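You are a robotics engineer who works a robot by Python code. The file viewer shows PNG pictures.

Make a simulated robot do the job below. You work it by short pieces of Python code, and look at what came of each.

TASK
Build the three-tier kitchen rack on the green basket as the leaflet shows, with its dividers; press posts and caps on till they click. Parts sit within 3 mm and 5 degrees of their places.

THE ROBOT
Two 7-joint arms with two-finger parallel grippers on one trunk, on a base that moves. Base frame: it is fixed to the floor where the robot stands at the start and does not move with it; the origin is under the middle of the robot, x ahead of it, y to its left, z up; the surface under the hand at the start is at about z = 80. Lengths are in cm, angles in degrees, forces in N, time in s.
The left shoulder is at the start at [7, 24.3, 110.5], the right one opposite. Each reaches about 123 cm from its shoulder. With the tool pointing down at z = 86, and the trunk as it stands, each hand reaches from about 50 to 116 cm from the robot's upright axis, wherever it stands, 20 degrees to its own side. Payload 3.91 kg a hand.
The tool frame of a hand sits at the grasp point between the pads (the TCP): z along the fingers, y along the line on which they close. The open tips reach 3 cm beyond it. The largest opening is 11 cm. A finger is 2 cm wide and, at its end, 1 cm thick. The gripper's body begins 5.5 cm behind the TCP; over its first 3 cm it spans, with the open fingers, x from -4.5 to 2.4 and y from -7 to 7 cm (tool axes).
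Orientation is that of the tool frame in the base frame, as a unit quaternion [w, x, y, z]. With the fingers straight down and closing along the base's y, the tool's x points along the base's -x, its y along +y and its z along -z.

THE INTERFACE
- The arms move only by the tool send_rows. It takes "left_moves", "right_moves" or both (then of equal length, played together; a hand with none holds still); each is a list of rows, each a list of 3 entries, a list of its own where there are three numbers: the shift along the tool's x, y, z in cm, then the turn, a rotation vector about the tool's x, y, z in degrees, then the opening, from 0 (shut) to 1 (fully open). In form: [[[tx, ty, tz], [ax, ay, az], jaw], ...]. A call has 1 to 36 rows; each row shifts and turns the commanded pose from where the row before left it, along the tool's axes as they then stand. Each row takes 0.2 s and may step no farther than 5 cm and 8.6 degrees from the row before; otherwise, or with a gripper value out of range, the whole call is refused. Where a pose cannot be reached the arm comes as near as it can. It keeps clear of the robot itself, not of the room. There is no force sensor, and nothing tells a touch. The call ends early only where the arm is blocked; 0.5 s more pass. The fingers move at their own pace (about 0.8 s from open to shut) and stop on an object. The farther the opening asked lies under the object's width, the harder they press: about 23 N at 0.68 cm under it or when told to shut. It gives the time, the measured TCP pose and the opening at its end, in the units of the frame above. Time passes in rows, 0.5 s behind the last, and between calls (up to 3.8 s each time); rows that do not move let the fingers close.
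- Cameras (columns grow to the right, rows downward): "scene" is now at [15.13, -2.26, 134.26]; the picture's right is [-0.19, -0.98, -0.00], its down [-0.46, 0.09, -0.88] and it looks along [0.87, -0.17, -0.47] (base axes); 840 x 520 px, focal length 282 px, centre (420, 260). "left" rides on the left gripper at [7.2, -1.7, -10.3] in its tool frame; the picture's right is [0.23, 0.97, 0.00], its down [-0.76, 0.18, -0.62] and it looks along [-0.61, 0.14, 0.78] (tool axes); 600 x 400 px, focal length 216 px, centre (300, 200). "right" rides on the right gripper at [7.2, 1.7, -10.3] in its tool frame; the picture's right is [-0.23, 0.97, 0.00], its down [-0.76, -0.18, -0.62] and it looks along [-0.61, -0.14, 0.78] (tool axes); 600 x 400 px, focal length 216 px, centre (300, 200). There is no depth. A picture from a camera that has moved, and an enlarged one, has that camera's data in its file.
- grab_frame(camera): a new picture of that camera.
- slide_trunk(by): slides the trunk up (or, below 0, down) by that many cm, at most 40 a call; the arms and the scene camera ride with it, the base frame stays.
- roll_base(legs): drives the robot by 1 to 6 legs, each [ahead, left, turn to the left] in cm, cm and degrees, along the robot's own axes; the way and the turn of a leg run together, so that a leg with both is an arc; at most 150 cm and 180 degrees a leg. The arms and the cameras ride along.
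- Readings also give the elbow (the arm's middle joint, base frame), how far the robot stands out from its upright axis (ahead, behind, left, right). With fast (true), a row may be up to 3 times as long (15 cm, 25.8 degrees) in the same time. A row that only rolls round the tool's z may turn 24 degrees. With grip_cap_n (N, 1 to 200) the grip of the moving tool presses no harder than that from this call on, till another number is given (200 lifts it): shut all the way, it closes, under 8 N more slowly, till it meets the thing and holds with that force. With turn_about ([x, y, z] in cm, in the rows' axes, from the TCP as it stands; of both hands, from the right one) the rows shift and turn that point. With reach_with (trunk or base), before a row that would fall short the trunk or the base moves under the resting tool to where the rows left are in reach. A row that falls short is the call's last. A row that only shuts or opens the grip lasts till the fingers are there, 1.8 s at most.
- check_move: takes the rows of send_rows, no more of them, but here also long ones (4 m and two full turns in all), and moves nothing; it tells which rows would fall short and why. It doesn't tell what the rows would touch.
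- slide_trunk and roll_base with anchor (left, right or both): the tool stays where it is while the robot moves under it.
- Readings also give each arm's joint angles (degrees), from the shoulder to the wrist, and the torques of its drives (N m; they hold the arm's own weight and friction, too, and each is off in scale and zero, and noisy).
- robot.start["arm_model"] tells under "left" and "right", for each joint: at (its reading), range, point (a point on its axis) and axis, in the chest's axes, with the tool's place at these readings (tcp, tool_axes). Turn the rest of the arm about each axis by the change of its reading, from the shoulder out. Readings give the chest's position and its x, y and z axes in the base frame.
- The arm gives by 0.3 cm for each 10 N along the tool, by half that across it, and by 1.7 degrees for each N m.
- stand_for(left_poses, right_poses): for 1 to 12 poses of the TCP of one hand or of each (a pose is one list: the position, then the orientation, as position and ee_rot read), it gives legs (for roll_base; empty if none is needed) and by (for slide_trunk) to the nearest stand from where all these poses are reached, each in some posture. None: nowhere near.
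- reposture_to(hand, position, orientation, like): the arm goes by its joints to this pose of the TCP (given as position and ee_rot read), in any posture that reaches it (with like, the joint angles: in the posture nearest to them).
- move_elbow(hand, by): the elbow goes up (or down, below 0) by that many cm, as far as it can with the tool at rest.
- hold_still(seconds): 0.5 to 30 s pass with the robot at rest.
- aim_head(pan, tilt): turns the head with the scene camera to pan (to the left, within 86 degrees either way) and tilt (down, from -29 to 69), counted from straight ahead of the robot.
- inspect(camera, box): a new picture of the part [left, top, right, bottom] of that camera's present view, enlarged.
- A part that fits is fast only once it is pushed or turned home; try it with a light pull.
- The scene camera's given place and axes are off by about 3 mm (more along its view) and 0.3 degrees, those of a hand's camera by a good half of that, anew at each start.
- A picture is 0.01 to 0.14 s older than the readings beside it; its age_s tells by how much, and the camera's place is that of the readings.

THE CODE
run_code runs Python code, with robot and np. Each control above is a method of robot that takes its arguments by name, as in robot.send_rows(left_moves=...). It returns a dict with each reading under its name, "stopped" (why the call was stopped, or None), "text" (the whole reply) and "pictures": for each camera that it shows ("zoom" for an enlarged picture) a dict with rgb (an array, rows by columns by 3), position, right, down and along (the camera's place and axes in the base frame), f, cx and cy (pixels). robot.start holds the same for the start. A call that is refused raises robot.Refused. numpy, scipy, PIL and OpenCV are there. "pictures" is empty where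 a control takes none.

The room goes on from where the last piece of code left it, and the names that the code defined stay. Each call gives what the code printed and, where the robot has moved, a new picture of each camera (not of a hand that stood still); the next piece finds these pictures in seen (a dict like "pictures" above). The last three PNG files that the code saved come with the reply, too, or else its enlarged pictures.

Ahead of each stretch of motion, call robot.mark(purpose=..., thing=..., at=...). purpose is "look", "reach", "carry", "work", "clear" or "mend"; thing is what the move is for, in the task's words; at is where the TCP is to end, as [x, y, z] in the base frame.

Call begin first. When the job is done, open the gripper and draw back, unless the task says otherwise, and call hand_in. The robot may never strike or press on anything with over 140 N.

Request:
begin()

```text
The code runs in /workdir/runs/start0.
clock: 0.0
left_position: [86.49, -1.16, 110.87]
left_ee_rot: [0.0, -0.001, 1.0, 0.001]
left_gripper_width: 11.0
left_joint angles: [87.0, 16.8, -62.2, 79.6, 81.3, -115.5, 60.1]
left_joint torques: [54.4, -1.62, 18.76, 3.69, 0.09, 0.06, 0.35]
left_elbow: [59.51, 36.45, 109.44]
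right_position: [55.8, -57.79, 108.32]
right_ee_rot: [0.0, -0.001, 1.0, 0.0]
right_gripper_width: 10.98
right_joint angles: [8.0, 102.9, 3.6, 116.9, -73.6, 94.1, -153.0]
right_joint torques: [15.83, 38.95, 11.85, -3.96, -0.17, 0.14, -0.57]
right_elbow: [9.02, -76.71, 123.45]
trunk travel left (down, up): [-55.0, 39.0]
robot x, y, heading: [-0.14, -0.39, -0.1]
stands out: [92.9, 27.0, 46.0, 86.4]
chest position: [0.88, -0.41, 110.34]
chest axes: [[1.0, 0.0, -0.0085], [0.0, 1.0, 0.004], [0.0085, -0.004, 1.0]]
head pan, tilt: [-10.9, 27.4]
at 0 s; pictures: scene, right, left
```

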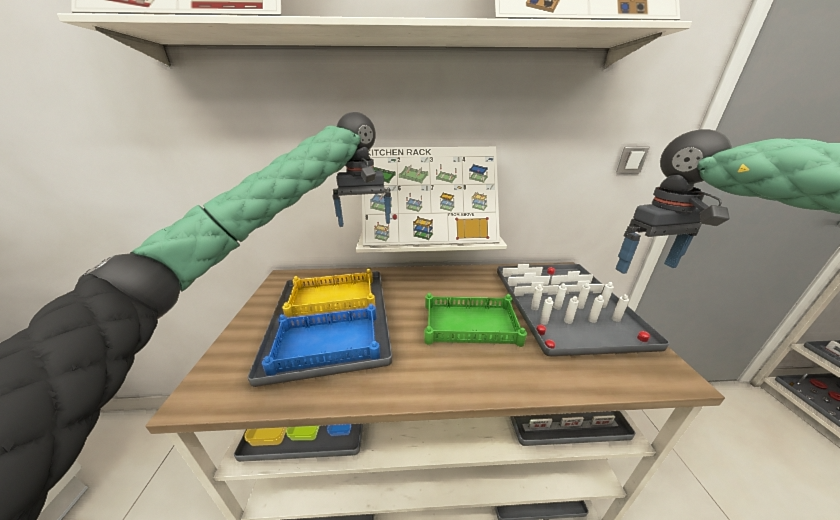

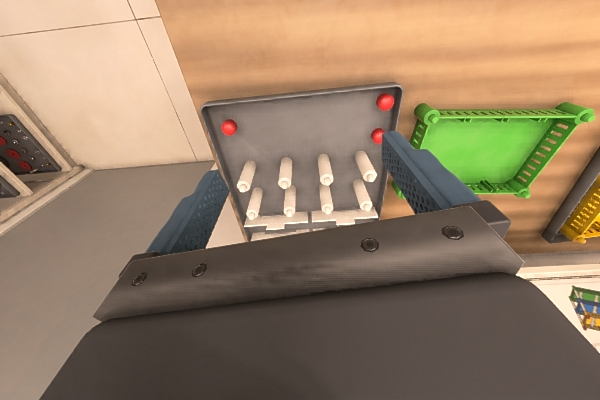

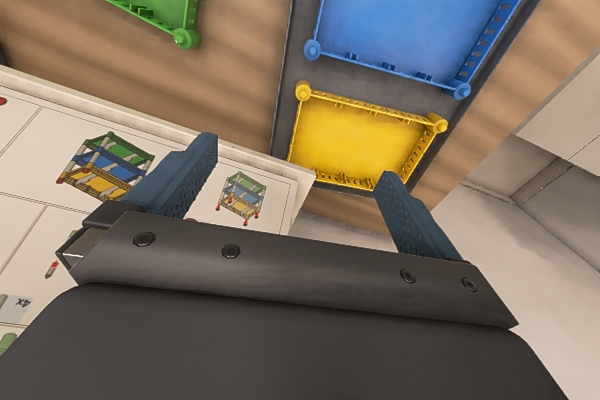

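```python
from PIL import Image
import json
print(robot.start.keys())
print(robot.start['arm_model'])
for k,v in robot.start['pictures'].items():
    print(k,{a:b for a,b in v.items() if a!='rgb'})
r=robot.inspect(camera='scene',box=[355,140,505,255])
print(r['text'])
r=robot.inspect(camera='scene',box=[490,250,680,365])
r=robot.inspect(camera='scene',box=[240,260,400,395])
```

```text
dict_keys(['stopped', 'text', 'clock', 'left_position', 'left_ee_rot', 'left_gripper_width', 'left_joint angles', 'left_joint torques', 'left_elbow', 'right_position', 'right_ee_rot', 'right_gripper_width', 'right_joint angles', 'right_joint torques', 'right_elbow', 'trunk travel left (down, up)', 'robot x, y, heading', 'stands out', 'chest position', 'chest axes', 'head pan, tilt', 'pictures', 'arm_model'])
{'left': {'at': [87.0, 16.8, -62.22, 79.62, 81.3, -115.49, 60.1], 'range': [[-66.0, 170.0], [-23.0, 147.0], [-147.0, 147.0], [2.0, 144.0], [-164.0, 164.0], [-115.0, 115.0], [-172.0, 172.0]], 'point': [[6.06, 16.03, 0.06], [6.06, 24.69, 0.03], [21.57, 29.38, -0.67], [58.8, 37.17, -0.6], [69.2, 26.34, 6.01], [84.26, -0.11, 21.03], [84.35, -0.15, 15.53]], 'axis': [[0.0, -1.0, 0.004], [0.0438, 0.004, 0.999], [-0.9564, -0.2888, 0.0431], [0.0958, -0.4498, -0.888], [-0.4436, 0.7793, -0.4426], [-0.8663, -0.4994, -0.0109], [-0.0163, 0.0064, 0.9998]], 'slides': [False, False, False, False, False, False, False], 'tcp': [84.57, -0.23, 2.03], 'tool_axes': [[-0.9999, -0.0011, -0.0163], [-0.001, 1.0, -0.0064], [0.0163, -0.0064, -0.9998]]}, 'right': {'at': [7.97, 102.9, 3.59, 116.92, -73.64, 94.11, -153.03], 'range': [[-66.0, 170.0], [-23.0, 147.0], [-147.0, 147.0], [2.0, 144.0], [-164.0, 164.0], [-115.0, 115.0], [-172.0, 172.0]], 'point': [[6.06, -15.15, 0.19], [6.05, -23.81, 0.22], [5.52, -39.61, 3.87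], [7.91, -76.42, 13.14], [23.61, -72.37, 15.56], [53.73, -56.95, 18.38], [53.82, -56.99, 12.88]], 'axis': [[0.0, -1.0, 0.004], [-0.9891, -0.0006, -0.1472], [-0.0329, -0.9739, 0.2247], [-0.205, 0.2266, 0.9522], [0.8871, 0.4541, 0.083], [-0.4546, 0.8906, -0.014], [0.0164, -0.0073, -0.9998]], 'slides': [False, False, False, False, False, False, False], 'tcp': [54.04, -57.09, -0.62], 'tool_axes': [[-0.9999, -0.0013, -0.0164], [-0.0012, 1.0, -0.0074], [0.0164, -0.0073, -0.9998]]}}
scene {'position': array([ 15.13,  -2.26, 134.26]), 'right': array([-0.1887, -0.982 , -0.0023]), 'down': array([-0.4591,  0.0903, -0.8838]), 'along': array([ 0.8681, -0.1657, -0.4679]), 'f': 282.1, 'cx': 420.0, 'cy': 260.0, 'age_s': 0.024}
right {'position': array([ 48.77, -56.32, 118.79]), 'right': array([0.2248, 0.9744, 0.0024]), 'down': array([ 0.7618, -0.1772,  0.6232]), 'along': array([ 0.6076, -0.1383, -0.7821]), 'f': 215.7, 'cx': 300.0, 'cy': 200.0, 'age_s': 0.041}
left {'position': array([ 79.13,  -2.73, 121.22]), 'right': array([-0.2285,  0.9735,  0.0021]), 'down': array([0.7619, 0.1775, 0.6229]), 'along': array([ 0.6061,  0.144 , -0.7823]), 'f': 215.7, 'cx': 300.0, 'cy': 200.0, 'age_s': 0.044}
4.52 times; it has an f, cx and cy of its own
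at 0 s; pictures: 002_zoom.png, 003_zoom.png, 004_zoom.png
```

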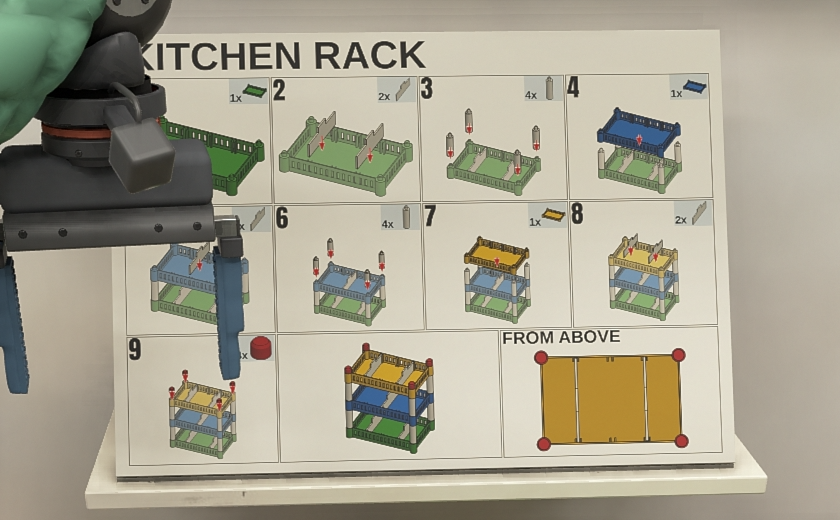

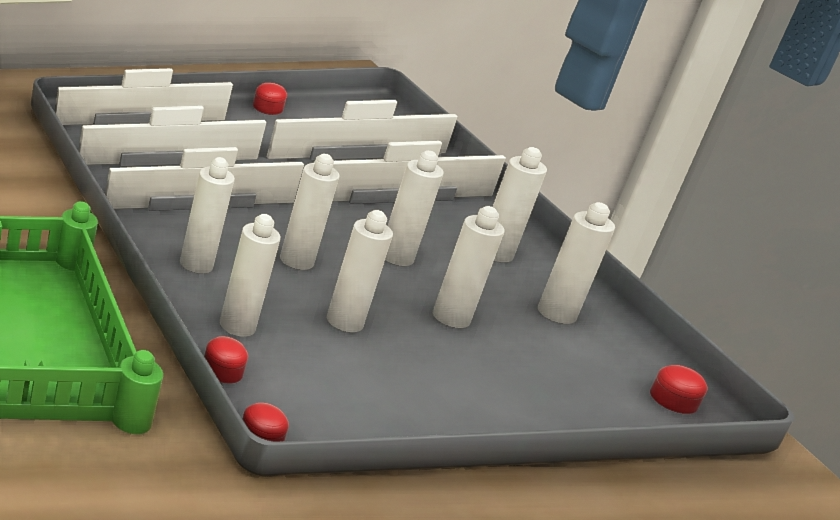

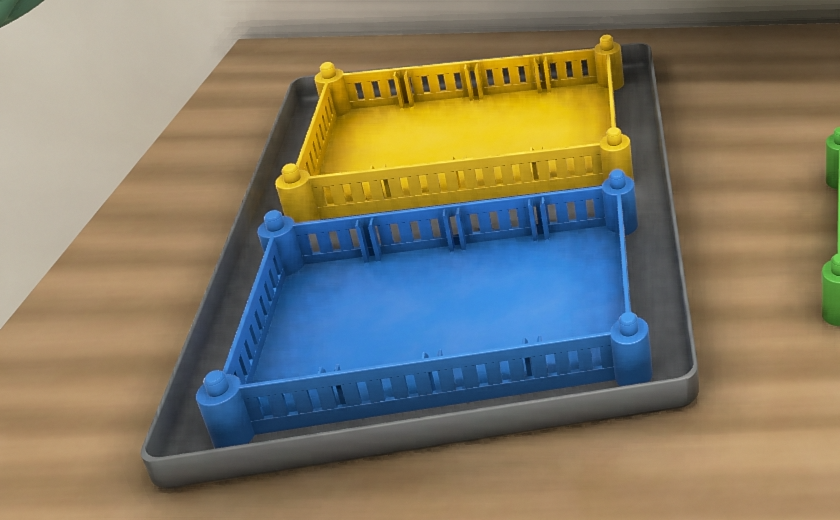

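```python
r=robot.inspect(camera='scene',box=[375,150,455,215])
r=robot.inspect(camera='scene',box=[430,150,500,205])
r=robot.inspect(camera='scene',box=[415,285,535,355])
```

```text
at 0 s; pictures: 005_zoom.png, 006_zoom.png, 007_zoom.png
```

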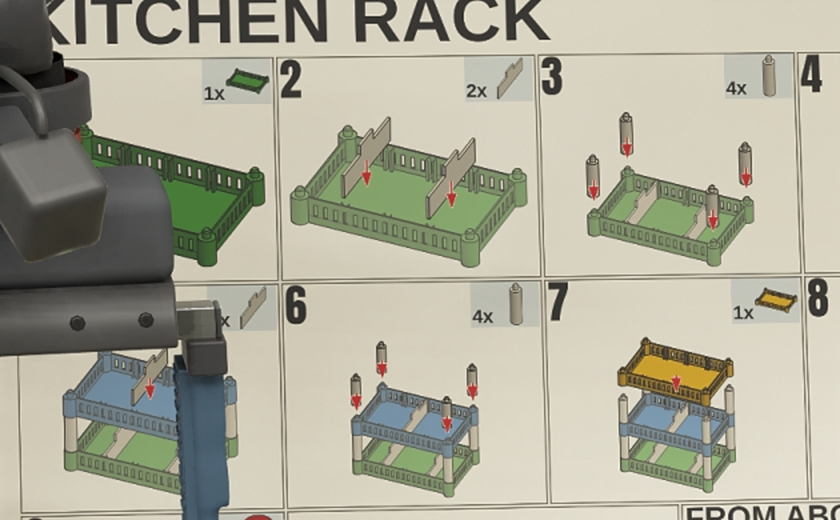

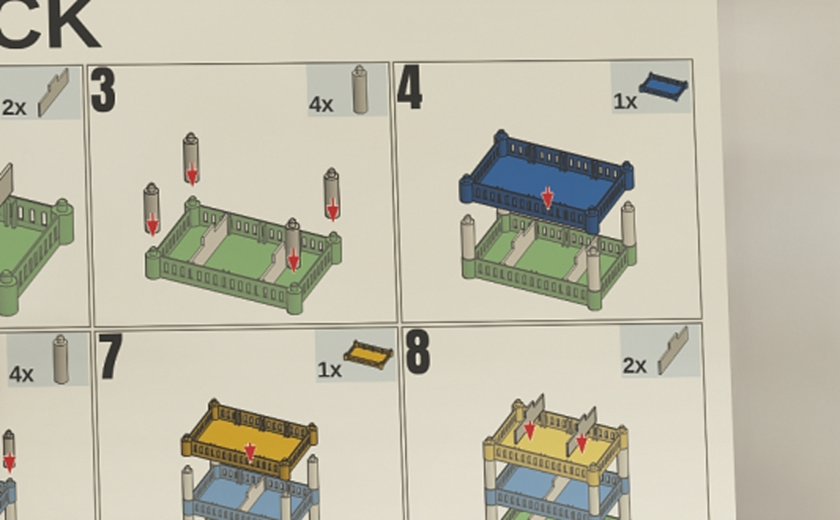

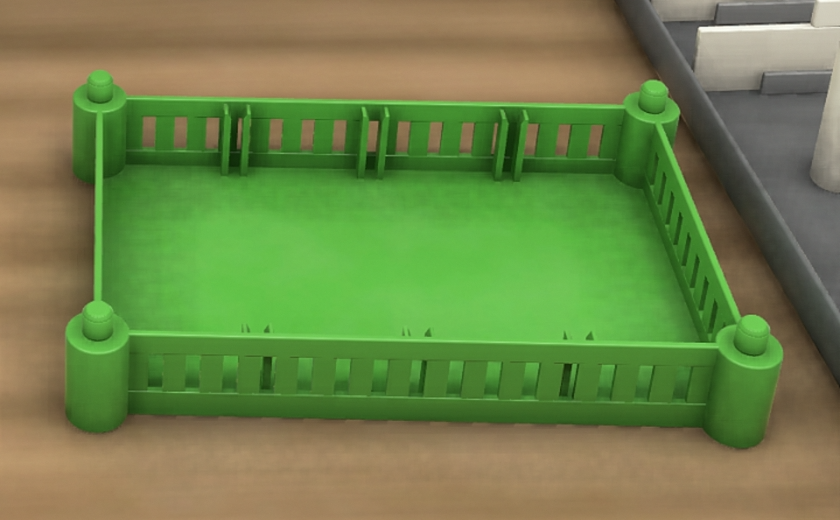

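```python
r=robot.inspect(camera='scene',box=[372,195,452,250])
r=robot.inspect(camera='left',box=[0,80,300,280])
r=robot.inspect(camera='right',box=[190,70,430,250])
```

```text
at 0 s; pictures: 008_zoom.png, 009_zoom.png, 010_zoom.png
```

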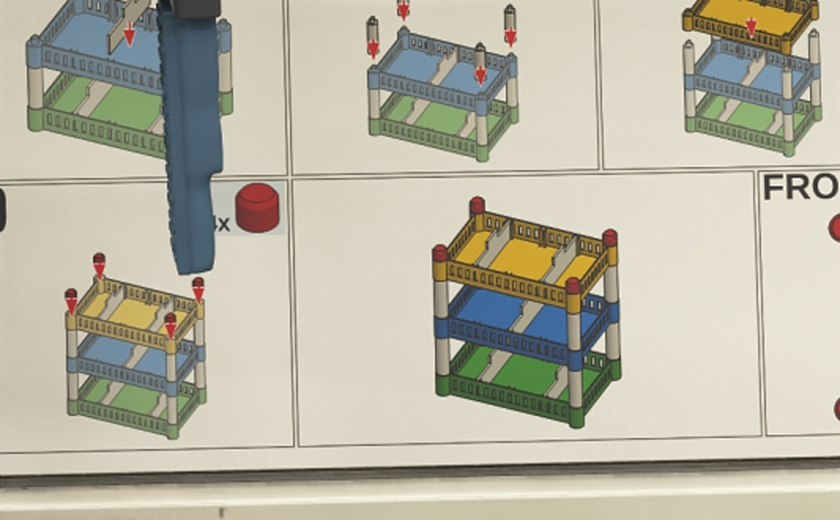

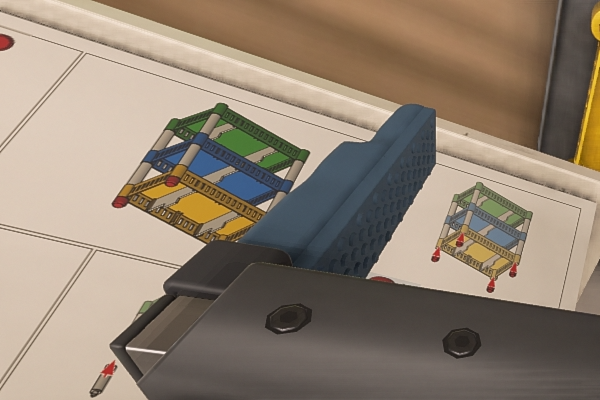

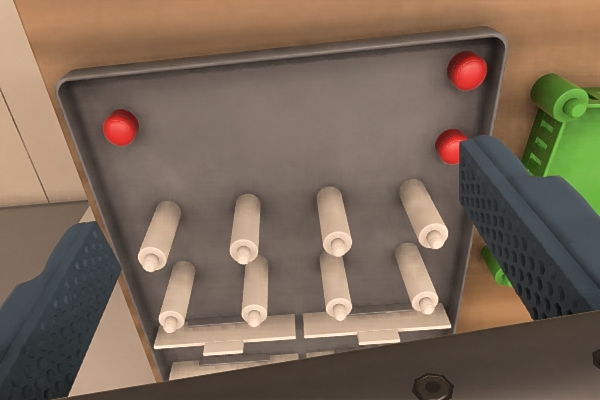

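```python
import cv2, os
from scipy.spatial.transform import Rotation as Rot
from scipy.optimize import least_squares
np.set_printoptions(precision=2,suppress=True,linewidth=150)
def ray(p,u,v):
    d=np.array(p['along'])+np.array(p['right'])*(u-p['cx'])/p['f']+np.array(p['down'])*(v-p['cy'])/p['f']
    return np.array(p['position'],float),d/np.linalg.norm(d)
def atz(p,u,v,z):
    o,d=ray(p,u,v); return o+d*(z-o[2])/d[2]
def proj(p,X):
    X=np.array(X,float)-p['position']; w=X@p['along']
    return np.stack([p['cx']+p['f']*(X@p['right'])/w,p['cy']+p['f']*(X@p['down'])/w],-1)
def tri(*obs):
    A=np.zeros((3,3));b=np.zeros(3);rs=[]
    for p,u,v in obs:
        o,d=ray(p,u,v);M=np.eye(3)-np.outer(d,d);A+=M;b+=M@o;rs.append((o,M))
    X=np.linalg.solve(A,b)
    return X,[round(float(np.linalg.norm(M@(X-o))),2) for o,M in rs]
def zoom(cam,box):
    r=robot.inspect(camera=cam,box=[int(round(b)) for b in box]); return r['pictures']['zoom']
def save(p,name):
    Image.fromarray(p['rgb'] if isinstance(p,dict) else p).save(name)
S1=zoom('scene',[415,280,535,355])
R1=zoom('right',[400,90,600,223])
L1=zoom('left',[80,0,230,100])
for p in (S1,R1,L1): print(p['rgb'].shape,p['f'],p['cx'],p['cy'])
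```

```text
(520, 840, 3) 1955.7 38.7 -138.7
(400, 600, 3) 647.2 -300.0 330.5
(400, 600, 3) 862.9 880.0 800.0
at 0 s; pictures: 011_zoom.png, 012_zoom.png, 013_zoom.png
```

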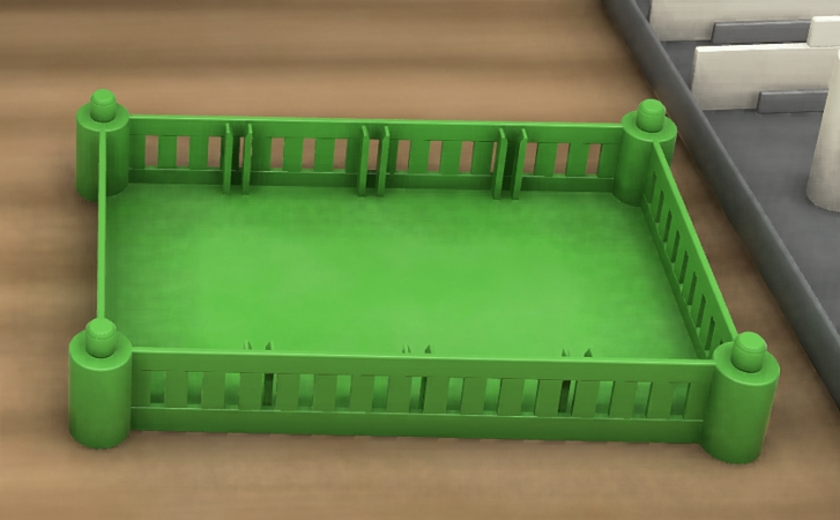

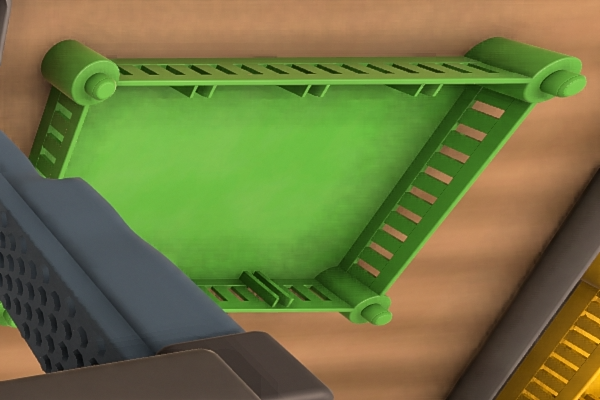

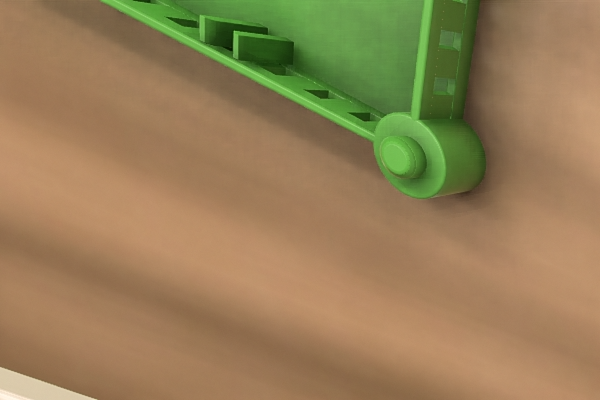

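```python
print('FL',tri((S1,103,95),(R1,383,316),(L1,398,157)))
print('FL',tri((R1,383,316),(L1,398,157)))
print('NR',tri((S1,749,339),(R1,105,90)))
print('NL',tri((S1,100,325),(R1,575,84)))
for n,(u,v) in dict(FL=(103,95),FR=(650,105),NL=(100,325),NR=(749,339)).items(): print(n,atz(S1,u,v,85.5))
S2=zoom('scene',[495,255,635,342])
R2=zoom('right',[225,135,395,248])
S3=zoom('scene',[520,295,660,362])
```

```text
FL (array([ 84.01, -18.23,  85.12]), [0.16, 0.1, 0.12])
FL (array([ 83.99, -18.22,  84.97]), [0.05, 0.05])
NR (array([ 64.45, -38.28,  84.96]), [0.13, 0.13])
NL (array([ 69.48, -14.95,  85.19]), [0.15, 0.15])
FL [ 83.74 -18.17  85.5 ]
FR [ 78.48 -41.13  85.5 ]
NL [ 69.35 -14.86  85.5 ]
NR [ 64.09 -37.89  85.5 ]
at 0 s; pictures: 014_zoom.png, 015_zoom.png, 016_zoom.png
```

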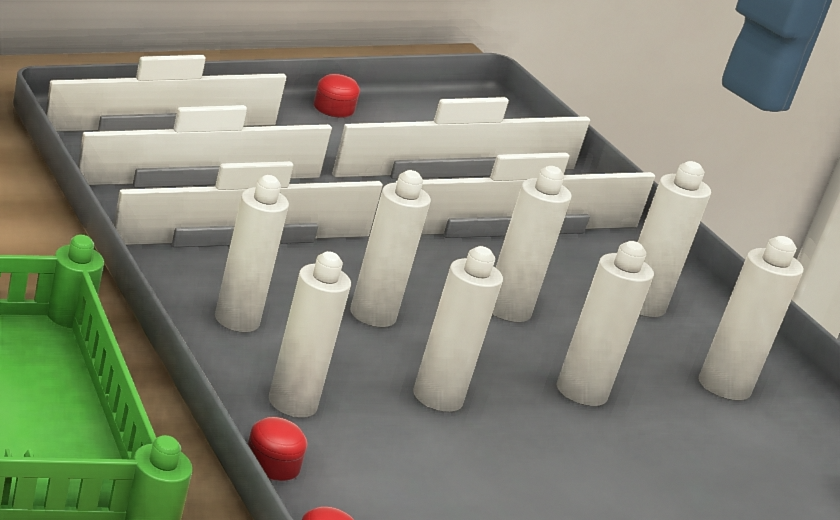

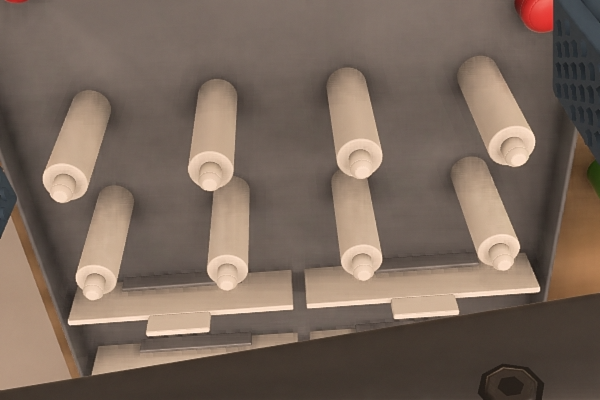

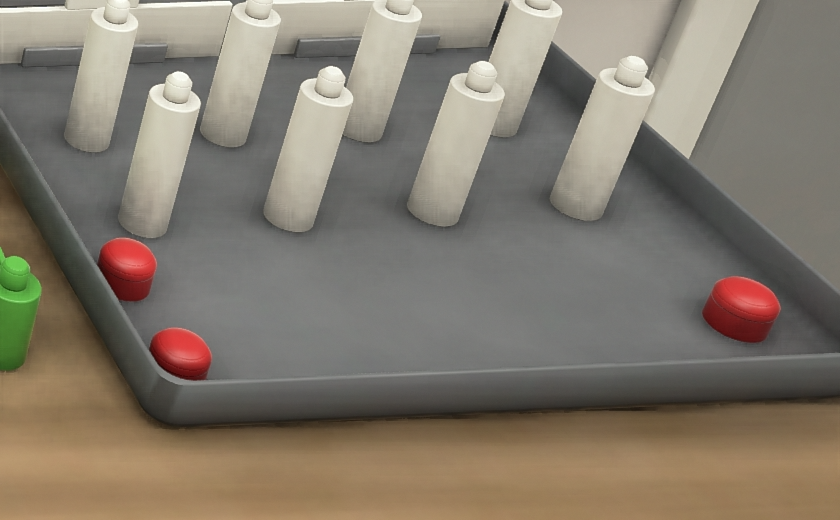

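```python
posts_s=[(329,256),(481,251),(631,246),(782,241),(268,180),(410,175),(551,171),(691,166)]
posts_r=[(517,157),(362,169),(210,182),(62,193),(503,262),(363,273),(227,283),(93,293)]
for s,r_ in zip(posts_s,posts_r): print(tri((S2,*s),(R2,*r_)))
print('bases')
for s,r_ in zip([(294,402),(439,396),(583,390),(725,385)],[(477,74),(346,84),(217,95),(92,107)]): print(tri((S2,*s),(R2,*r_)))
print('div1 top corners')
print(tri((S2,120,190),(R2,539,291)))
print(tri((S2,382,182),(R2,307,306)))
print('tab',tri((S2,219,164),(R2,458,314)),tri((S2,292,162),(R2,394,317)))
print('div2',tri((S2,654,173),(R2,69,323)))
print('tab',tri((S2,496,155),(R2,209,331)),tri((S2,569,153),(R2,147,334)))
for n,(u,v) in dict(FL=(103,95),FR=(650,105),NL=(100,325),NR=(749,339)).items(): print(n,atz(S1,u,v,85.1))
R3=zoom('right',[340,80,420,150])
R4=zoom('right',[200,100,280,153])
```

```text
(array([ 70.65, -49.07,  88.79]), [0.13, 0.13])
(array([ 69.74, -56.26,  88.71]), [0.14, 0.14])
(array([ 68.92, -63.53,  88.58]), [0.15, 0.15])
(array([ 67.91, -70.72,  88.6 ]), [0.16, 0.16])
(array([ 77.14, -49.95,  88.72]), [0.08, 0.08])
(array([ 76.34, -57.21,  88.63]), [0.08, 0.08])
(array([ 75.46, -64.45,  88.53]), [0.07, 0.07])
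(array([ 74.61, -71.78,  88.45]), [0.09, 0.09])
bases
(array([ 70.58, -49.12,  80.35]), [0.06, 0.06])
(array([ 69.62, -56.29,  80.3 ]), [0.11, 0.11])
(array([ 68.72, -63.52,  80.24]), [0.14, 0.14])
(array([ 67.87, -70.75,  80.11]), [0.12, 0.12])
div1 top corners
(array([ 84.71, -46.8 ,  83.74]), [0.0, 0.0])
(array([ 82.78, -61.29,  83.66]), [0.02, 0.02])
tab (array([ 84.18, -52.09,  85.08]), [0.0, 0.0]) (array([ 83.49, -55.99,  85.15]), [0.02, 0.02])
div2 (array([ 80.99, -76.85,  83.43]), [0.04, 0.04])
tab (array([ 82.34, -67.61,  84.89]), [0.03, 0.03]) (array([ 81.58, -71.48,  85.03]), [0.03, 0.03])
FL [ 84.3 -18.3  85.1]
FR [ 79.   -41.45  85.1 ]
NL [ 69.79 -14.96  85.1 ]
NR [ 64.49 -38.19  85.1 ]
at 0 s; pictures: 017_zoom.png, 018_zoom.png
```

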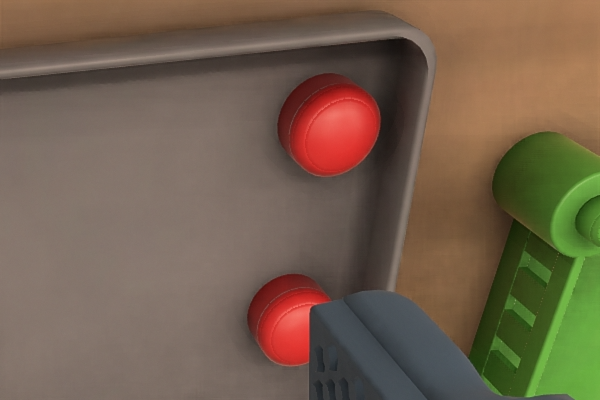

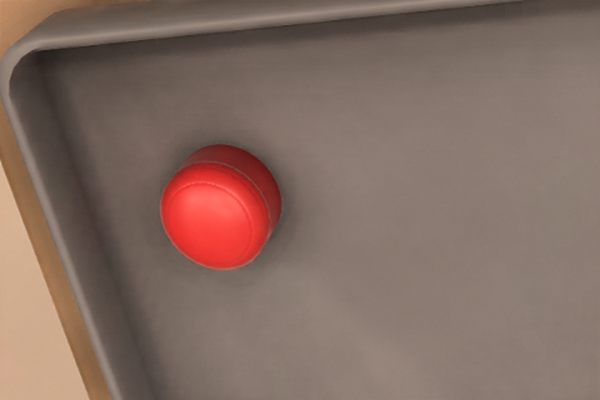

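```python
R0=np.diag([-1.,1,-1])
def RZ(a): return Rot.from_euler('z',a,degrees=True).as_matrix()
def RY(yaw): return RZ(yaw)@R0
def q2R(q): return Rot.from_quat([q[1],q[2],q[3],q[0]]).as_matrix()
def R2q(R): 
    q=Rot.from_matrix(R).as_quat(); return [q[3],q[0],q[1],q[2]]
last=robot.start
CMD={h:dict(p=np.array(last[h+'_position'],float),R=q2R(last[h+'_ee_rot']),j=1.0) for h in('left','right')}
def dense(c,wps,rad):
    # wps: (p,R or None,jaw or None); corners are rounded
    P=[c['p']]+[np.array(w[0],float) for w in wps]
    Rs=[c['R']];J=[c['j']]
    for w in wps:
        Rs.append(Rs[-1] if w[1] is None else (RY(w[1]) if np.isscalar(w[1]) else w[1])); J.append(J[-1] if w[2] is None else w[2])
    n=len(wps);K=200;pts=[];rr=[];jj=[]
    for i in range(n):
        rv=Rot.from_matrix(Rs[i].T@Rs[i+1]).as_rotvec()
        for t in np.arange(K)/K:
            pts.append(P[i]+(P[i+1]-P[i])*t); rr.append(Rs[i]@Rot.from_rotvec(rv*t).as_matrix()); jj.append(J[i]+(J[i+1]-J[i])*t)
    pts.append(P[-1]);rr.append(Rs[-1]);jj.append(J[-1]);pts=np.array(pts)
    for i in range(1,n):
        a=np.linalg.norm(P[i]-P[i-1]);b=np.linalg.norm(P[i+1]-P[i])
        r_=rad[i-1] if hasattr(rad,'__len__') else rad
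        if min(a,b)<1e-6 or r_<=0: continue
        ka=int(K*min(r_/a,.49));kb=int(K*min(r_/b,.49))
        if ka<1 or kb<1: continue
        A=pts[i*K-ka].copy();B=pts[i*K+kb].copy()
        ts=np.r_[np.linspace(0,.5,ka,endpoint=False),np.linspace(.5,1,kb+1)]
        for k,t in zip(range(i*K-ka,i*K+kb+1),ts): pts[k]=(1-t)**2*A+2*t*(1-t)*P[i]+t*t*B
    return pts,rr,np.array(jj)
def plan(hand,wps,rad=3,v=4.6,w=8.2,N=None,ramp=2.0):
    c=CMD[hand];pts,rr,jj=dense(c,wps,rad)
    dp=np.linalg.norm(np.diff(pts,axis=0),axis=1)
    dr=np.array([np.degrees(Rot.from_matrix(rr[i].T@rr[i+1]).magnitude()) for i in range(len(rr)-1)])
    M=np.r_[0,np.cumsum(np.maximum(np.maximum(dp/v,dr/w),np.abs(np.diff(jj))/.3)+1e-9)]
    if N is None:
        N=1
        while True:
            k=np.arange(N);prof=np.minimum(1,np.minimum(k+1,N-k)/(ramp+1))
            if prof.sum()>=M[-1]: break
            N+=1
    k=np.arange(N);prof=np.minimum(1,np.minimum(k+1,N-k)/(ramp+1))
    s=np.cumsum(prof)/prof.sum()*M[-1]
    rows=[];p=c['p'];R=c['R']
    for m in s:
        x=np.interp(m,M,np.arange(len(M)));i=min(int(x),len(M)-2);f=x-i
        p2=pts[i]*(1-f)+pts[i+1]*f;R2=rr[i]@Rot.from_rotvec(Rot.from_matrix(rr[i].T@rr[i+1]).as_rotvec()*f).as_matrix()
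        j=float(np.clip(jj[i]*(1-f)+jj[i+1]*f,0,1))
        rows.append([(R.T@(p2-p)).tolist(),np.degrees(Rot.from_matrix(R.T@R2).as_rotvec()).tolist(),j]);p,R=p2,R2
    return rows,dict(p=p,R=R,j=j)
def yawof(R): return np.degrees(np.arctan2(-R[0,1],R[1,1]))
def report(r,hand):
    p=np.array(r[hand+'_position']);R=q2R(r[hand+'_ee_rot'])
    print(hand,'t',r['clock'],'p',p,'err',p-CMD[hand]['p'],'rot err',np.degrees(Rot.from_matrix(R@CMD[hand]['R'].T).as_rotvec()),'w',r[hand+'_gripper_width'],'stop',r['stopped'])
def go(hand,wps,extra=0,cap=None,**k):
    global last
    rows,e=plan(hand,wps,**k)
    rows+= [[[0,0,0],[0,0,0],e['j']]]*extra
    kw={hand+'_moves':rows}
    if cap is not None: kw['grip_cap_n']=cap
    last=robot.send_rows(**kw);CMD[hand]=e;report(last,hand)
    if last['stopped']: print(last['text'])
    return last
def grip(hand,j,cap=None):
    global last
    kw={hand+'_moves':[[[0,0,0],[0,0,0],j]]}
    if cap is not None: kw['grip_cap_n']=cap
    last=robot.send_rows(**kw);CMD[hand]['j']=j;report(last,hand);return last
def chk(hand,wps,**k):
    rows,e=plan(hand,wps,**k);r=robot.check_move(**{hand+'_moves':rows});print(len(rows),r['text'])
S0=robot.start['pictures']['scene']
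print('tabs',[atz(S2,u,v,85.05) for u,v in [(219,164),(292,162),(496,155),(569,153),(177,108),(246,106),(439,100),(508,98),(140,58),(205,56)]])
print('ends',[atz(S2,u,v,83.65) for u,v in [(83,132),(331,125),(345,124),(590,118),(50,81),(286,74)]])
print('table back',atz(S0,272,268,80),atz(S0,575,263,80),'front',atz(S0,146,427,80),atz(S0,724,399,80))
print('caps',atz(S2,338,86,82.2),atz(S3,127,255,82.2),atz(S3,181,346,82.2),atz(S3,744,295,82.2))
L0=robot.start['pictures']['left']
print('ledge',tri((S0,356,248),(L0,316,171)))
chk('right',[((83.8,-54,96),-97.2,.3),((83.8,-54,86),None,None)])
```

```text
tabs [array([ 84.24, -52.12,  85.05]), array([ 83.66, -56.11,  85.05]), array([ 82.17, -67.42,  85.05]), array([ 81.59, -71.46,  85.05]), array([ 90.15, -52.93,  85.05]), array([ 89.6 , -56.92,  85.05]), array([ 88.08, -68.2 ,  85.05]), array([ 87.52, -72.25,  85.05]), array([ 96.03, -53.76,  85.05]), array([ 95.51, -57.73,  85.05])]
ends [array([ 90.83, -47.69,  83.65]), array([ 88.8 , -62.11,  83.65]), array([ 88.74, -62.97,  83.65]), array([ 86.61, -77.35,  83.65]), array([ 96.72, -48.47,  83.65]), array([ 94.75, -62.96,  83.65])]
table back [120.4   36.59  80.  ] [101.25 -82.11  80.  ] front [57.91 43.92 80.  ] [ 41.4  -72.91  80.  ]
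caps [ 95.04 -67.    82.2 ] [ 66.88 -45.52  82.2 ] [ 61.31 -44.59  82.2 ] [ 59.38 -70.55  82.2 ]
ledge (array([91.65,  2.17, 98.93]), [0.05, 0.05])
16 every row is in reach
at 0 s; pictures: scene
```

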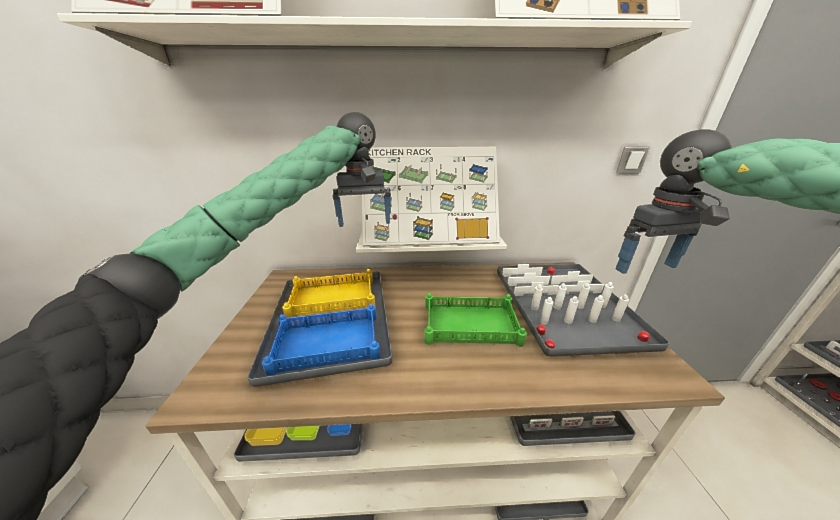

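```python
S4=zoom('scene',[345,170,515,275])
L2=zoom('left',[40,60,340,260])
R5=zoom('right',[480,230,600,350])
```

```text
at 0 s; pictures: 021_zoom.png, 022_zoom.png, 023_zoom.png
```

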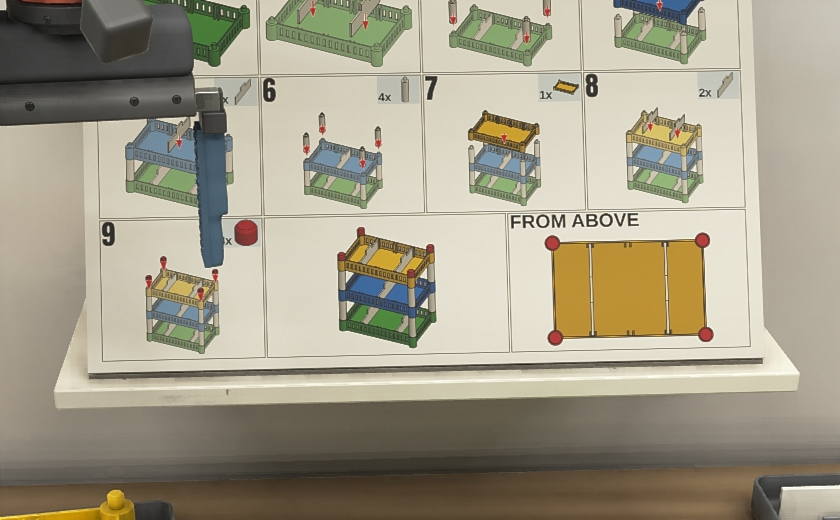

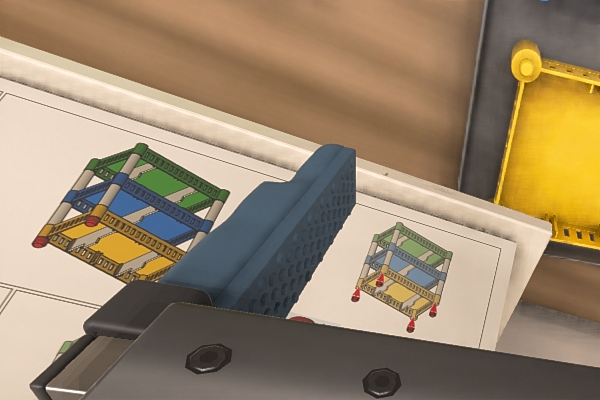

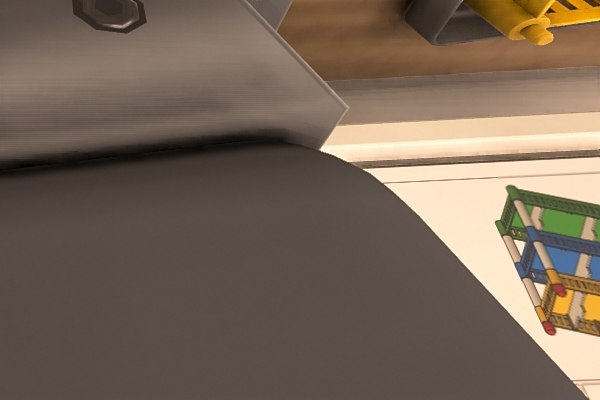

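```python
X,e=tri((S4,54,391),(L2,552,232));print(X,e)
print('right end',atz(S4,799,372,X[2]))
print('cap',tri((S4,430,249),(L2,40,242),(R5,550,330)),tri((S4,408,272),(L2,93,221),(R5,560,290)))
print('leaf corner',tri((S4,88,372),(L2,517,243)))
print('ledge edge',atz(L2,0,48,X[2]))
```

```text
[92.77  2.41 98.12] [0.18, 0.18]
right end [ 86.55 -42.69  98.12]
cap (array([ 94.49, -21.19, 104.96]), [0.18, 0.02, 0.17]) (array([ 93.93, -19.76, 103.64]), [0.1, 0.08, 0.1])
leaf corner (array([93.67,  0.35, 98.77]), [0.2, 0.2])
ledge edge [ 88.86 -25.93  98.12]
at 0 s; pictures: none, as the robot has not moved
```

```python
LOG=[]
def snap(tag,cam='right'):
    r=robot.grab_frame(camera=cam);p=r['pictures'][cam];h=cam if cam!='scene' else 'right'
    return p
robot.mark(purpose='reach',thing='divider',at=[83.9,-54.1,86.2])
r=go('right',[((83.9,-54.1,92.5),-97.1,.28)])
print(r['text'])
for k,v in r['pictures'].items(): print(k,{a:b for a,b in v.items() if a!='rgb'})
A1=r['pictures']['right']
p=np.array(r['right_position']);R=q2R(r['right_ee_rot'])
print(R.T@(A1['position']-p), R.T@A1['right'],R.T@A1['down'],R.T@A1['along'])
```

```text
right t 4.3 p [ 83.7  -54.23  92.72] err [-0.2  -0.13  0.22] rot err [ 0.16 -0.01 -0.03] w 3.08 stop None
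clock: 4.3
left_position: [86.49, -1.13, 110.86]
left_ee_rot: [-0.001, -0.001, 1.0, 0.002]
left_gripper_width: 11.0
left_joint angles: [87.1, 16.8, -62.2, 80.0, 81.4, -115.7, 60.4]
left_joint torques: [54.16, -1.26, 18.76, 3.67, 0.11, 0.05, 0.4]
left_elbow: [59.51, 36.45, 109.44]
right_position: [83.7, -54.23, 92.72]
right_ee_rot: [-0.001, 0.75, 0.662, 0.001]
right_gripper_width: 3.08
right_joint angles: [-46.5, 136.3, 19.2, 86.0, -52.3, 59.9, -70.3]
right_joint torques: [44.56, 21.38, 8.7, -8.57, -0.45, -0.11, -0.36]
right_elbow: [38.68, -60.82, 135.56]
right joints allow a turn about the tool's z of: [250.0, -110.0]
trunk travel left (down, up): [-55.0, 39.0]
robot x, y, heading: [-0.14, -0.39, -0.1]
stands out: [92.9, 27.0, 46.1, 70.3]
chest position: [1.15, -0.31, 110.44]
chest axes: [[0.9999, 0.0, -0.0109], [0.0, 1.0, 0.003], [0.0109, -0.003, 0.9999]]
head pan, tilt: [-10.9, 27.4]
Traceback (most recent call last):
  File "code10", line 10, in <module>
    A1=r['pictures']['right']
       ~~~~~~~~~~~~~^^^^^^^^^
KeyError: 'right'
at 4 s; pictures: scene, right
```

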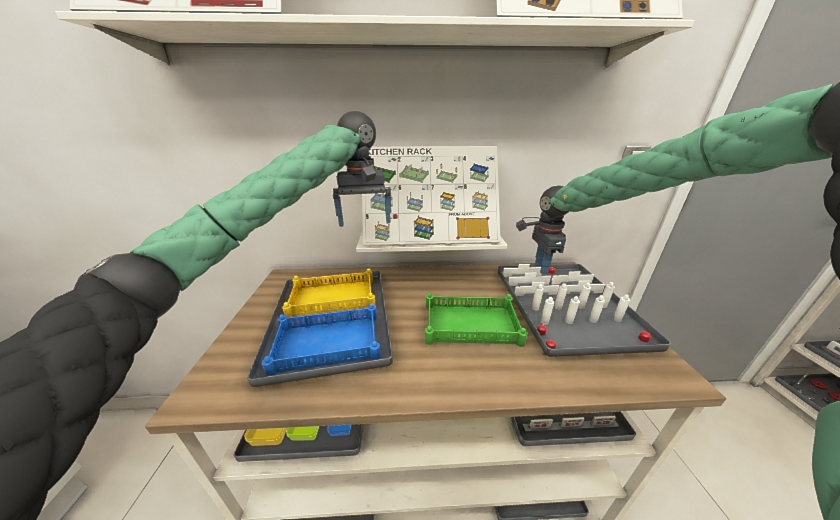

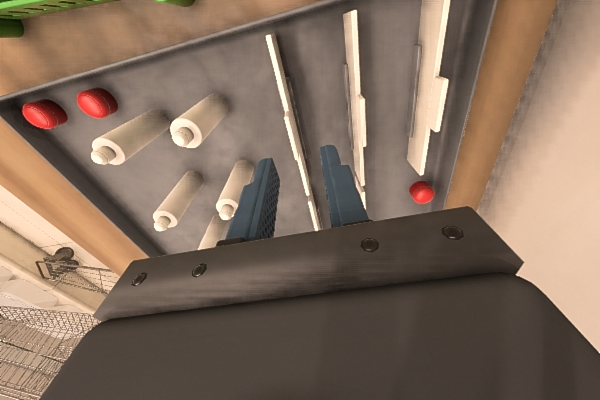

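```python
g=robot.grab_frame(camera='right');print(g.keys());print(g['text'])
A1=g['pictures']['right']
def rel(pic,r,h='right'):
    p=np.array(r[h+'_position']);R=q2R(r[h+'_ee_rot'])
    with np.printoptions(precision=4): print(R.T@(pic['position']-p), R.T@pic['right'],R.T@pic['down'],R.T@pic['along'])
rel(A1,last);rel(seen['right'],last);rel(robot.start['pictures']['right'],robot.start);rel(robot.start['pictures']['left'],robot.start,'left')
print({a:b for a,b in seen['scene'].items() if a!='rgb'})
S5=zoom('scene',[495,180,625,280])
A1a=zoom('right',[240,20,400,200])
A1b=zoom('right',[10,60,250,240])
```

```text
dict_keys(['stopped', 'text', 'taken', 'pictures'])
taken
[  7.2933   1.6692 -10.4698] [-0.2263  0.974  -0.0008] [-0.7622 -0.1775 -0.6226] [-0.6066 -0.1403  0.7826]
[  7.2933   1.6692 -10.4698] [-0.2263  0.974  -0.0008] [-0.7622 -0.1775 -0.6226] [-0.6066 -0.1403  0.7826]
[  7.027    1.4841 -10.47  ] [-0.2267  0.9739 -0.0024] [-0.7614 -0.1787 -0.6232] [-0.6073 -0.1395  0.7821]
[  7.3631  -1.5346 -10.3531] [ 0.2266  0.974  -0.0002] [-0.7623  0.1772 -0.6225] [-0.6064  0.1412  0.7826]
{'position': array([ 15.45,  -2.13, 134.23]), 'right': array([-0.19, -0.98, -0.  ]), 'down': array([-0.46,  0.09, -0.88]), 'along': array([ 0.87, -0.17, -0.47]), 'f': 282.1, 'cx': 420.0, 'cy': 260.0, 'age_s': 0.038}
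at 4 s; pictures: 027_zoom.png, 028_zoom.png, 029_zoom.png
```

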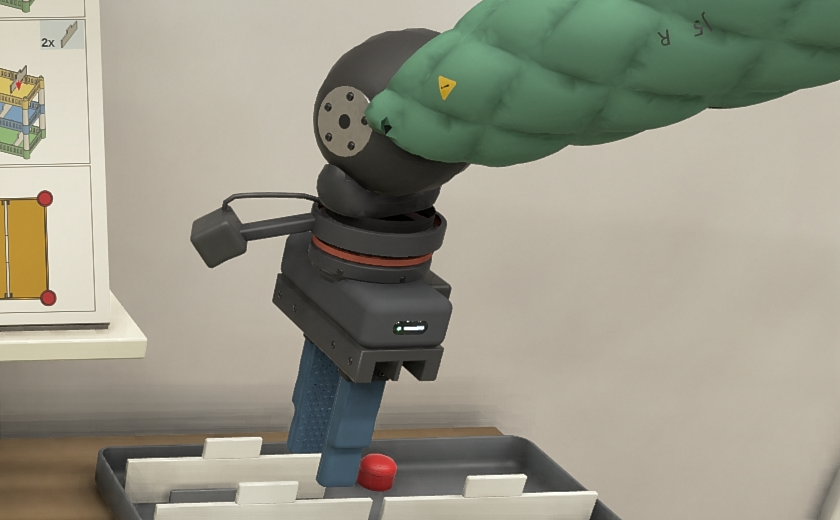

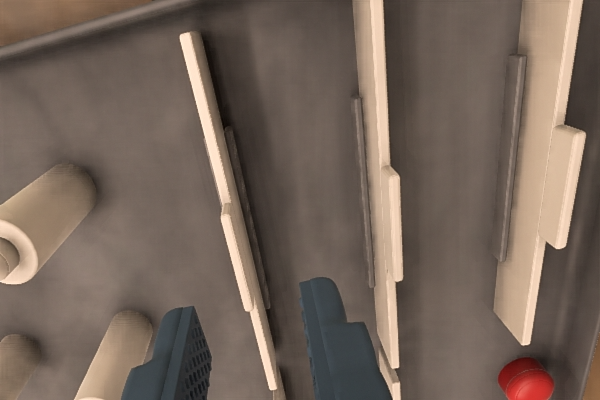

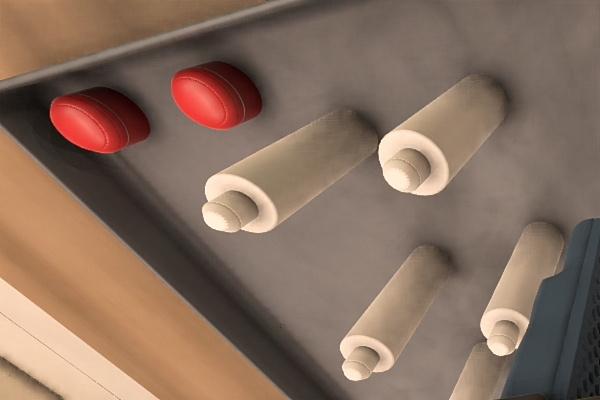

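```python
print('P1',tri((R2,517,157),(A1b,218,216)))
print('P5',tri((R2,503,262),(A1b,400,177)))
print('P2',tri((R2,362,169),(A1b,356,368)))
print('P6',tri((R2,363,273),(A1b,501,345)))
print('D1',tri((R2,539,291),(A1a,186,33)),tri((R2,307,306),(A1a,272,388)))
print('tab',tri((R2,458,314),(A1a,225,208)),tri((R2,394,317),(A1a,248,308)))
F1=zoom('right',[245,135,345,202])
F2=zoom('right',[225,135,385,250])
F3=zoom('right',[235,25,335,125])
```

```text
P1 (array([ 70.21, -49.1 ,  89.16]), [0.12, 0.12])
P5 (array([ 76.6 , -50.  ,  89.17]), [0.08, 0.08])
P2 (array([ 69.27, -56.21,  89.08]), [0.11, 0.11])
P6 (array([ 75.68, -57.12,  89.15]), [0.1, 0.1])
D1 (array([ 84.13, -46.85,  84.28]), [0.1, 0.1]) (array([ 82.12, -61.09,  84.18]), [0.14, 0.14])
tab (array([ 83.49, -51.96,  85.63]), [0.21, 0.21]) (array([ 82.85, -55.86,  85.64]), [0.15, 0.15])
at 4 s; pictures: 030_zoom.png, 031_zoom.png, 032_zoom.png
```

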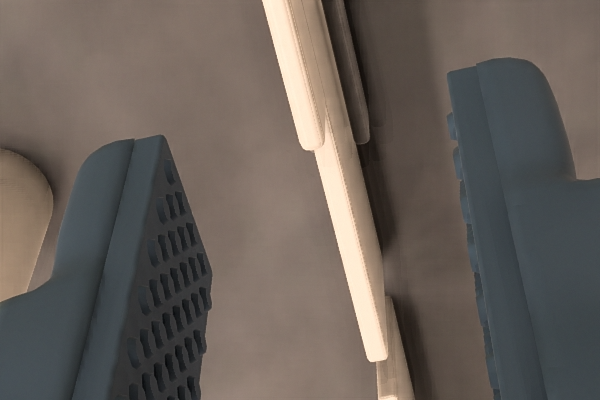

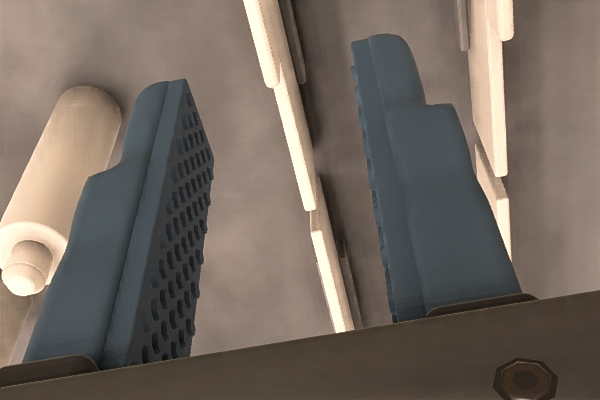

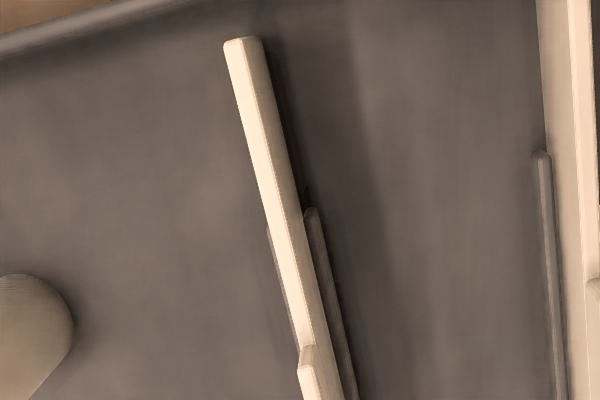

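```python
def toolcam(pic,m,hand='right'):
    # camera in tool frame with mount position m and nominal axes
    s=1 if hand=='right' else -1
    ri=np.array([-0.2265*s,0.974,-0.0008]);al=np.array([-0.6068,-0.1402*s,0.7824]);al/=np.linalg.norm(al);ri-=al*(ri@al);ri/=np.linalg.norm(ri)
    return dict(position=np.array(m,float),right=ri,down=np.cross(al,ri),along=al,f=pic['f'],cx=pic['cx'],cy=pic['cy'])
for m in [(7.2,1.7,-10.3),(7.16,1.58,-10.47)]:
    c=toolcam(F1,m);print([atz(c,u,v,3) for u,v in [(163,135),(212,272),(448,72)]])
    c=toolcam(robot.start['pictures']['right'],m);print([atz(c,u,v,3) for u,v in [(218,170),(383,134),(380,157)]])
print(F1['f'],F1['cx'],F1['cy'],F1['position'],F1['right'],F1['down'],F1['along'])
def big(p,box,k,name):
    im=Image.fromarray(p['rgb']).crop(box);im=im.resize((im.width*k,im.height*k),Image.BICUBIC);im.save(name)
big(R2,(0,0,600,400),1,'a.png')
```

```text
[array([ 0.91, -1.7 ,  3.  ]), array([-1.01, -1.68,  3.  ]), array([0.93, 1.6 , 3.  ])]
[array([ 0.85, -5.73,  3.  ]), array([0.9 , 5.65, 3.  ]), array([-0.71,  5.46,  3.  ])]
[array([ 0.79, -1.87,  3.  ]), array([-1.15, -1.85,  3.  ]), array([0.81, 1.48, 3.  ])]
[array([ 0.73, -5.95,  3.  ]), array([0.78, 5.58, 3.  ]), array([-0.85,  5.39,  3.  ])]
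1287.9 329.9 388.1 [ 86.26 -47.23 103.21] [ 0.94 -0.35  0.  ] [-0.27 -0.74  0.62] [-0.21 -0.58 -0.78]
at 4 s; pictures: a.png
```

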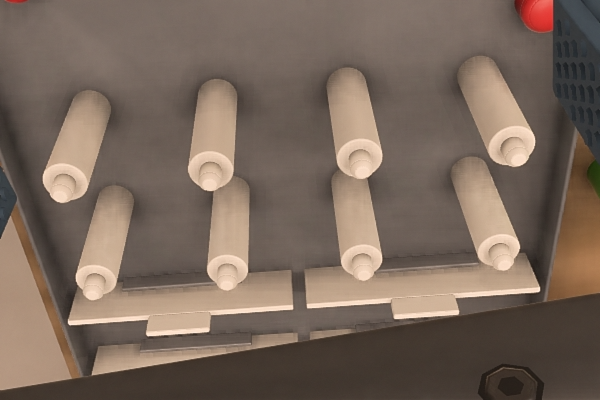

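```python
MR=np.array([7.25,1.75,-10.3])
def hc(pic,r=None,hand='right',m=None):
    # hand camera placed from the TCP reading and the calibrated mount
    r=r or last;p=np.array(r[hand+'_position']);R=q2R(r[hand+'_ee_rot'])
    c=toolcam(pic,MR if m is None else m,hand)
    out=dict(pic);out['position']=p+R@c['position']
    out['tcp']=p;out['R']=R;out['given']=np.array(pic['position']);return out
print(repr(F1['right']),F1['right'].tolist())
f1,f3=hc(F1),hc(F3);r2=hc(R2,robot.start);a1b=hc(A1b)
print('P1',tri((r2,517,157),(a1b,218,216)))
print('P5',tri((r2,503,262),(a1b,400,177)))
print('P2',tri((r2,362,169),(a1b,356,368)))
print('P6',tri((r2,363,273),(a1b,501,345)))
print('D1',tri((r2,539,291),(f3,235,40)),tri((r2,307,306),(f1,374,360)))
print('tab',tri((r2,458,314),(f3,305,367)),tri((r2,394,317),(f1,308,149)))
for zt in (83.7,84.0,84.3):
    d=last['right_position'][2]-zt
    print(zt,atz(toolcam(F3,MR),235,40,d),atz(toolcam(F1,MR),374,360,d),atz(toolcam(F3,MR),305,367,d-1.4),atz(toolcam(F1,MR),308,149,d-1.4))
big(F3,(200,20,300,90),6,'a.png');big(F1,(270,110,420,400),3,'b.png');big(F3,(260,320,360,400),6,'c.png')
```

```text
array([ 0.94, -0.35,  0.  ]) [0.9384, -0.3455, 0.0]
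P1 (array([ 70.1 , -48.99,  88.87]), [0.06, 0.06])
P5 (array([ 76.54, -49.89,  88.88]), [0.11, 0.11])
P2 (array([ 69.21, -56.12,  88.8 ]), [0.09, 0.09])
P6 (array([ 75.67, -57.03,  88.89]), [0.09, 0.09])
D1 (array([ 84.14, -46.72,  83.91]), [0.09, 0.09]) (array([ 82.1 , -61.01,  83.98]), [0.07, 0.07])
tab (array([ 83.4 , -51.95,  85.47]), [0.07, 0.07]) (array([ 82.8 , -55.8 ,  85.47]), [0.08, 0.08])
83.7 [ 7.38 -0.48  9.02] [-7.26 -0.75  9.02] [ 2.02 -0.59  7.62] [-1.96 -0.72  7.62]
84.0 [ 7.38 -0.45  8.72] [-7.04 -0.71  8.72] [ 2.11 -0.55  7.32] [-1.8  -0.68  7.32]
84.3 [ 7.38 -0.41  8.42] [-6.81 -0.67  8.42] [ 2.2  -0.51  7.02] [-1.65 -0.64  7.02]
at 4 s; pictures: a.png, b.png, c.png
```

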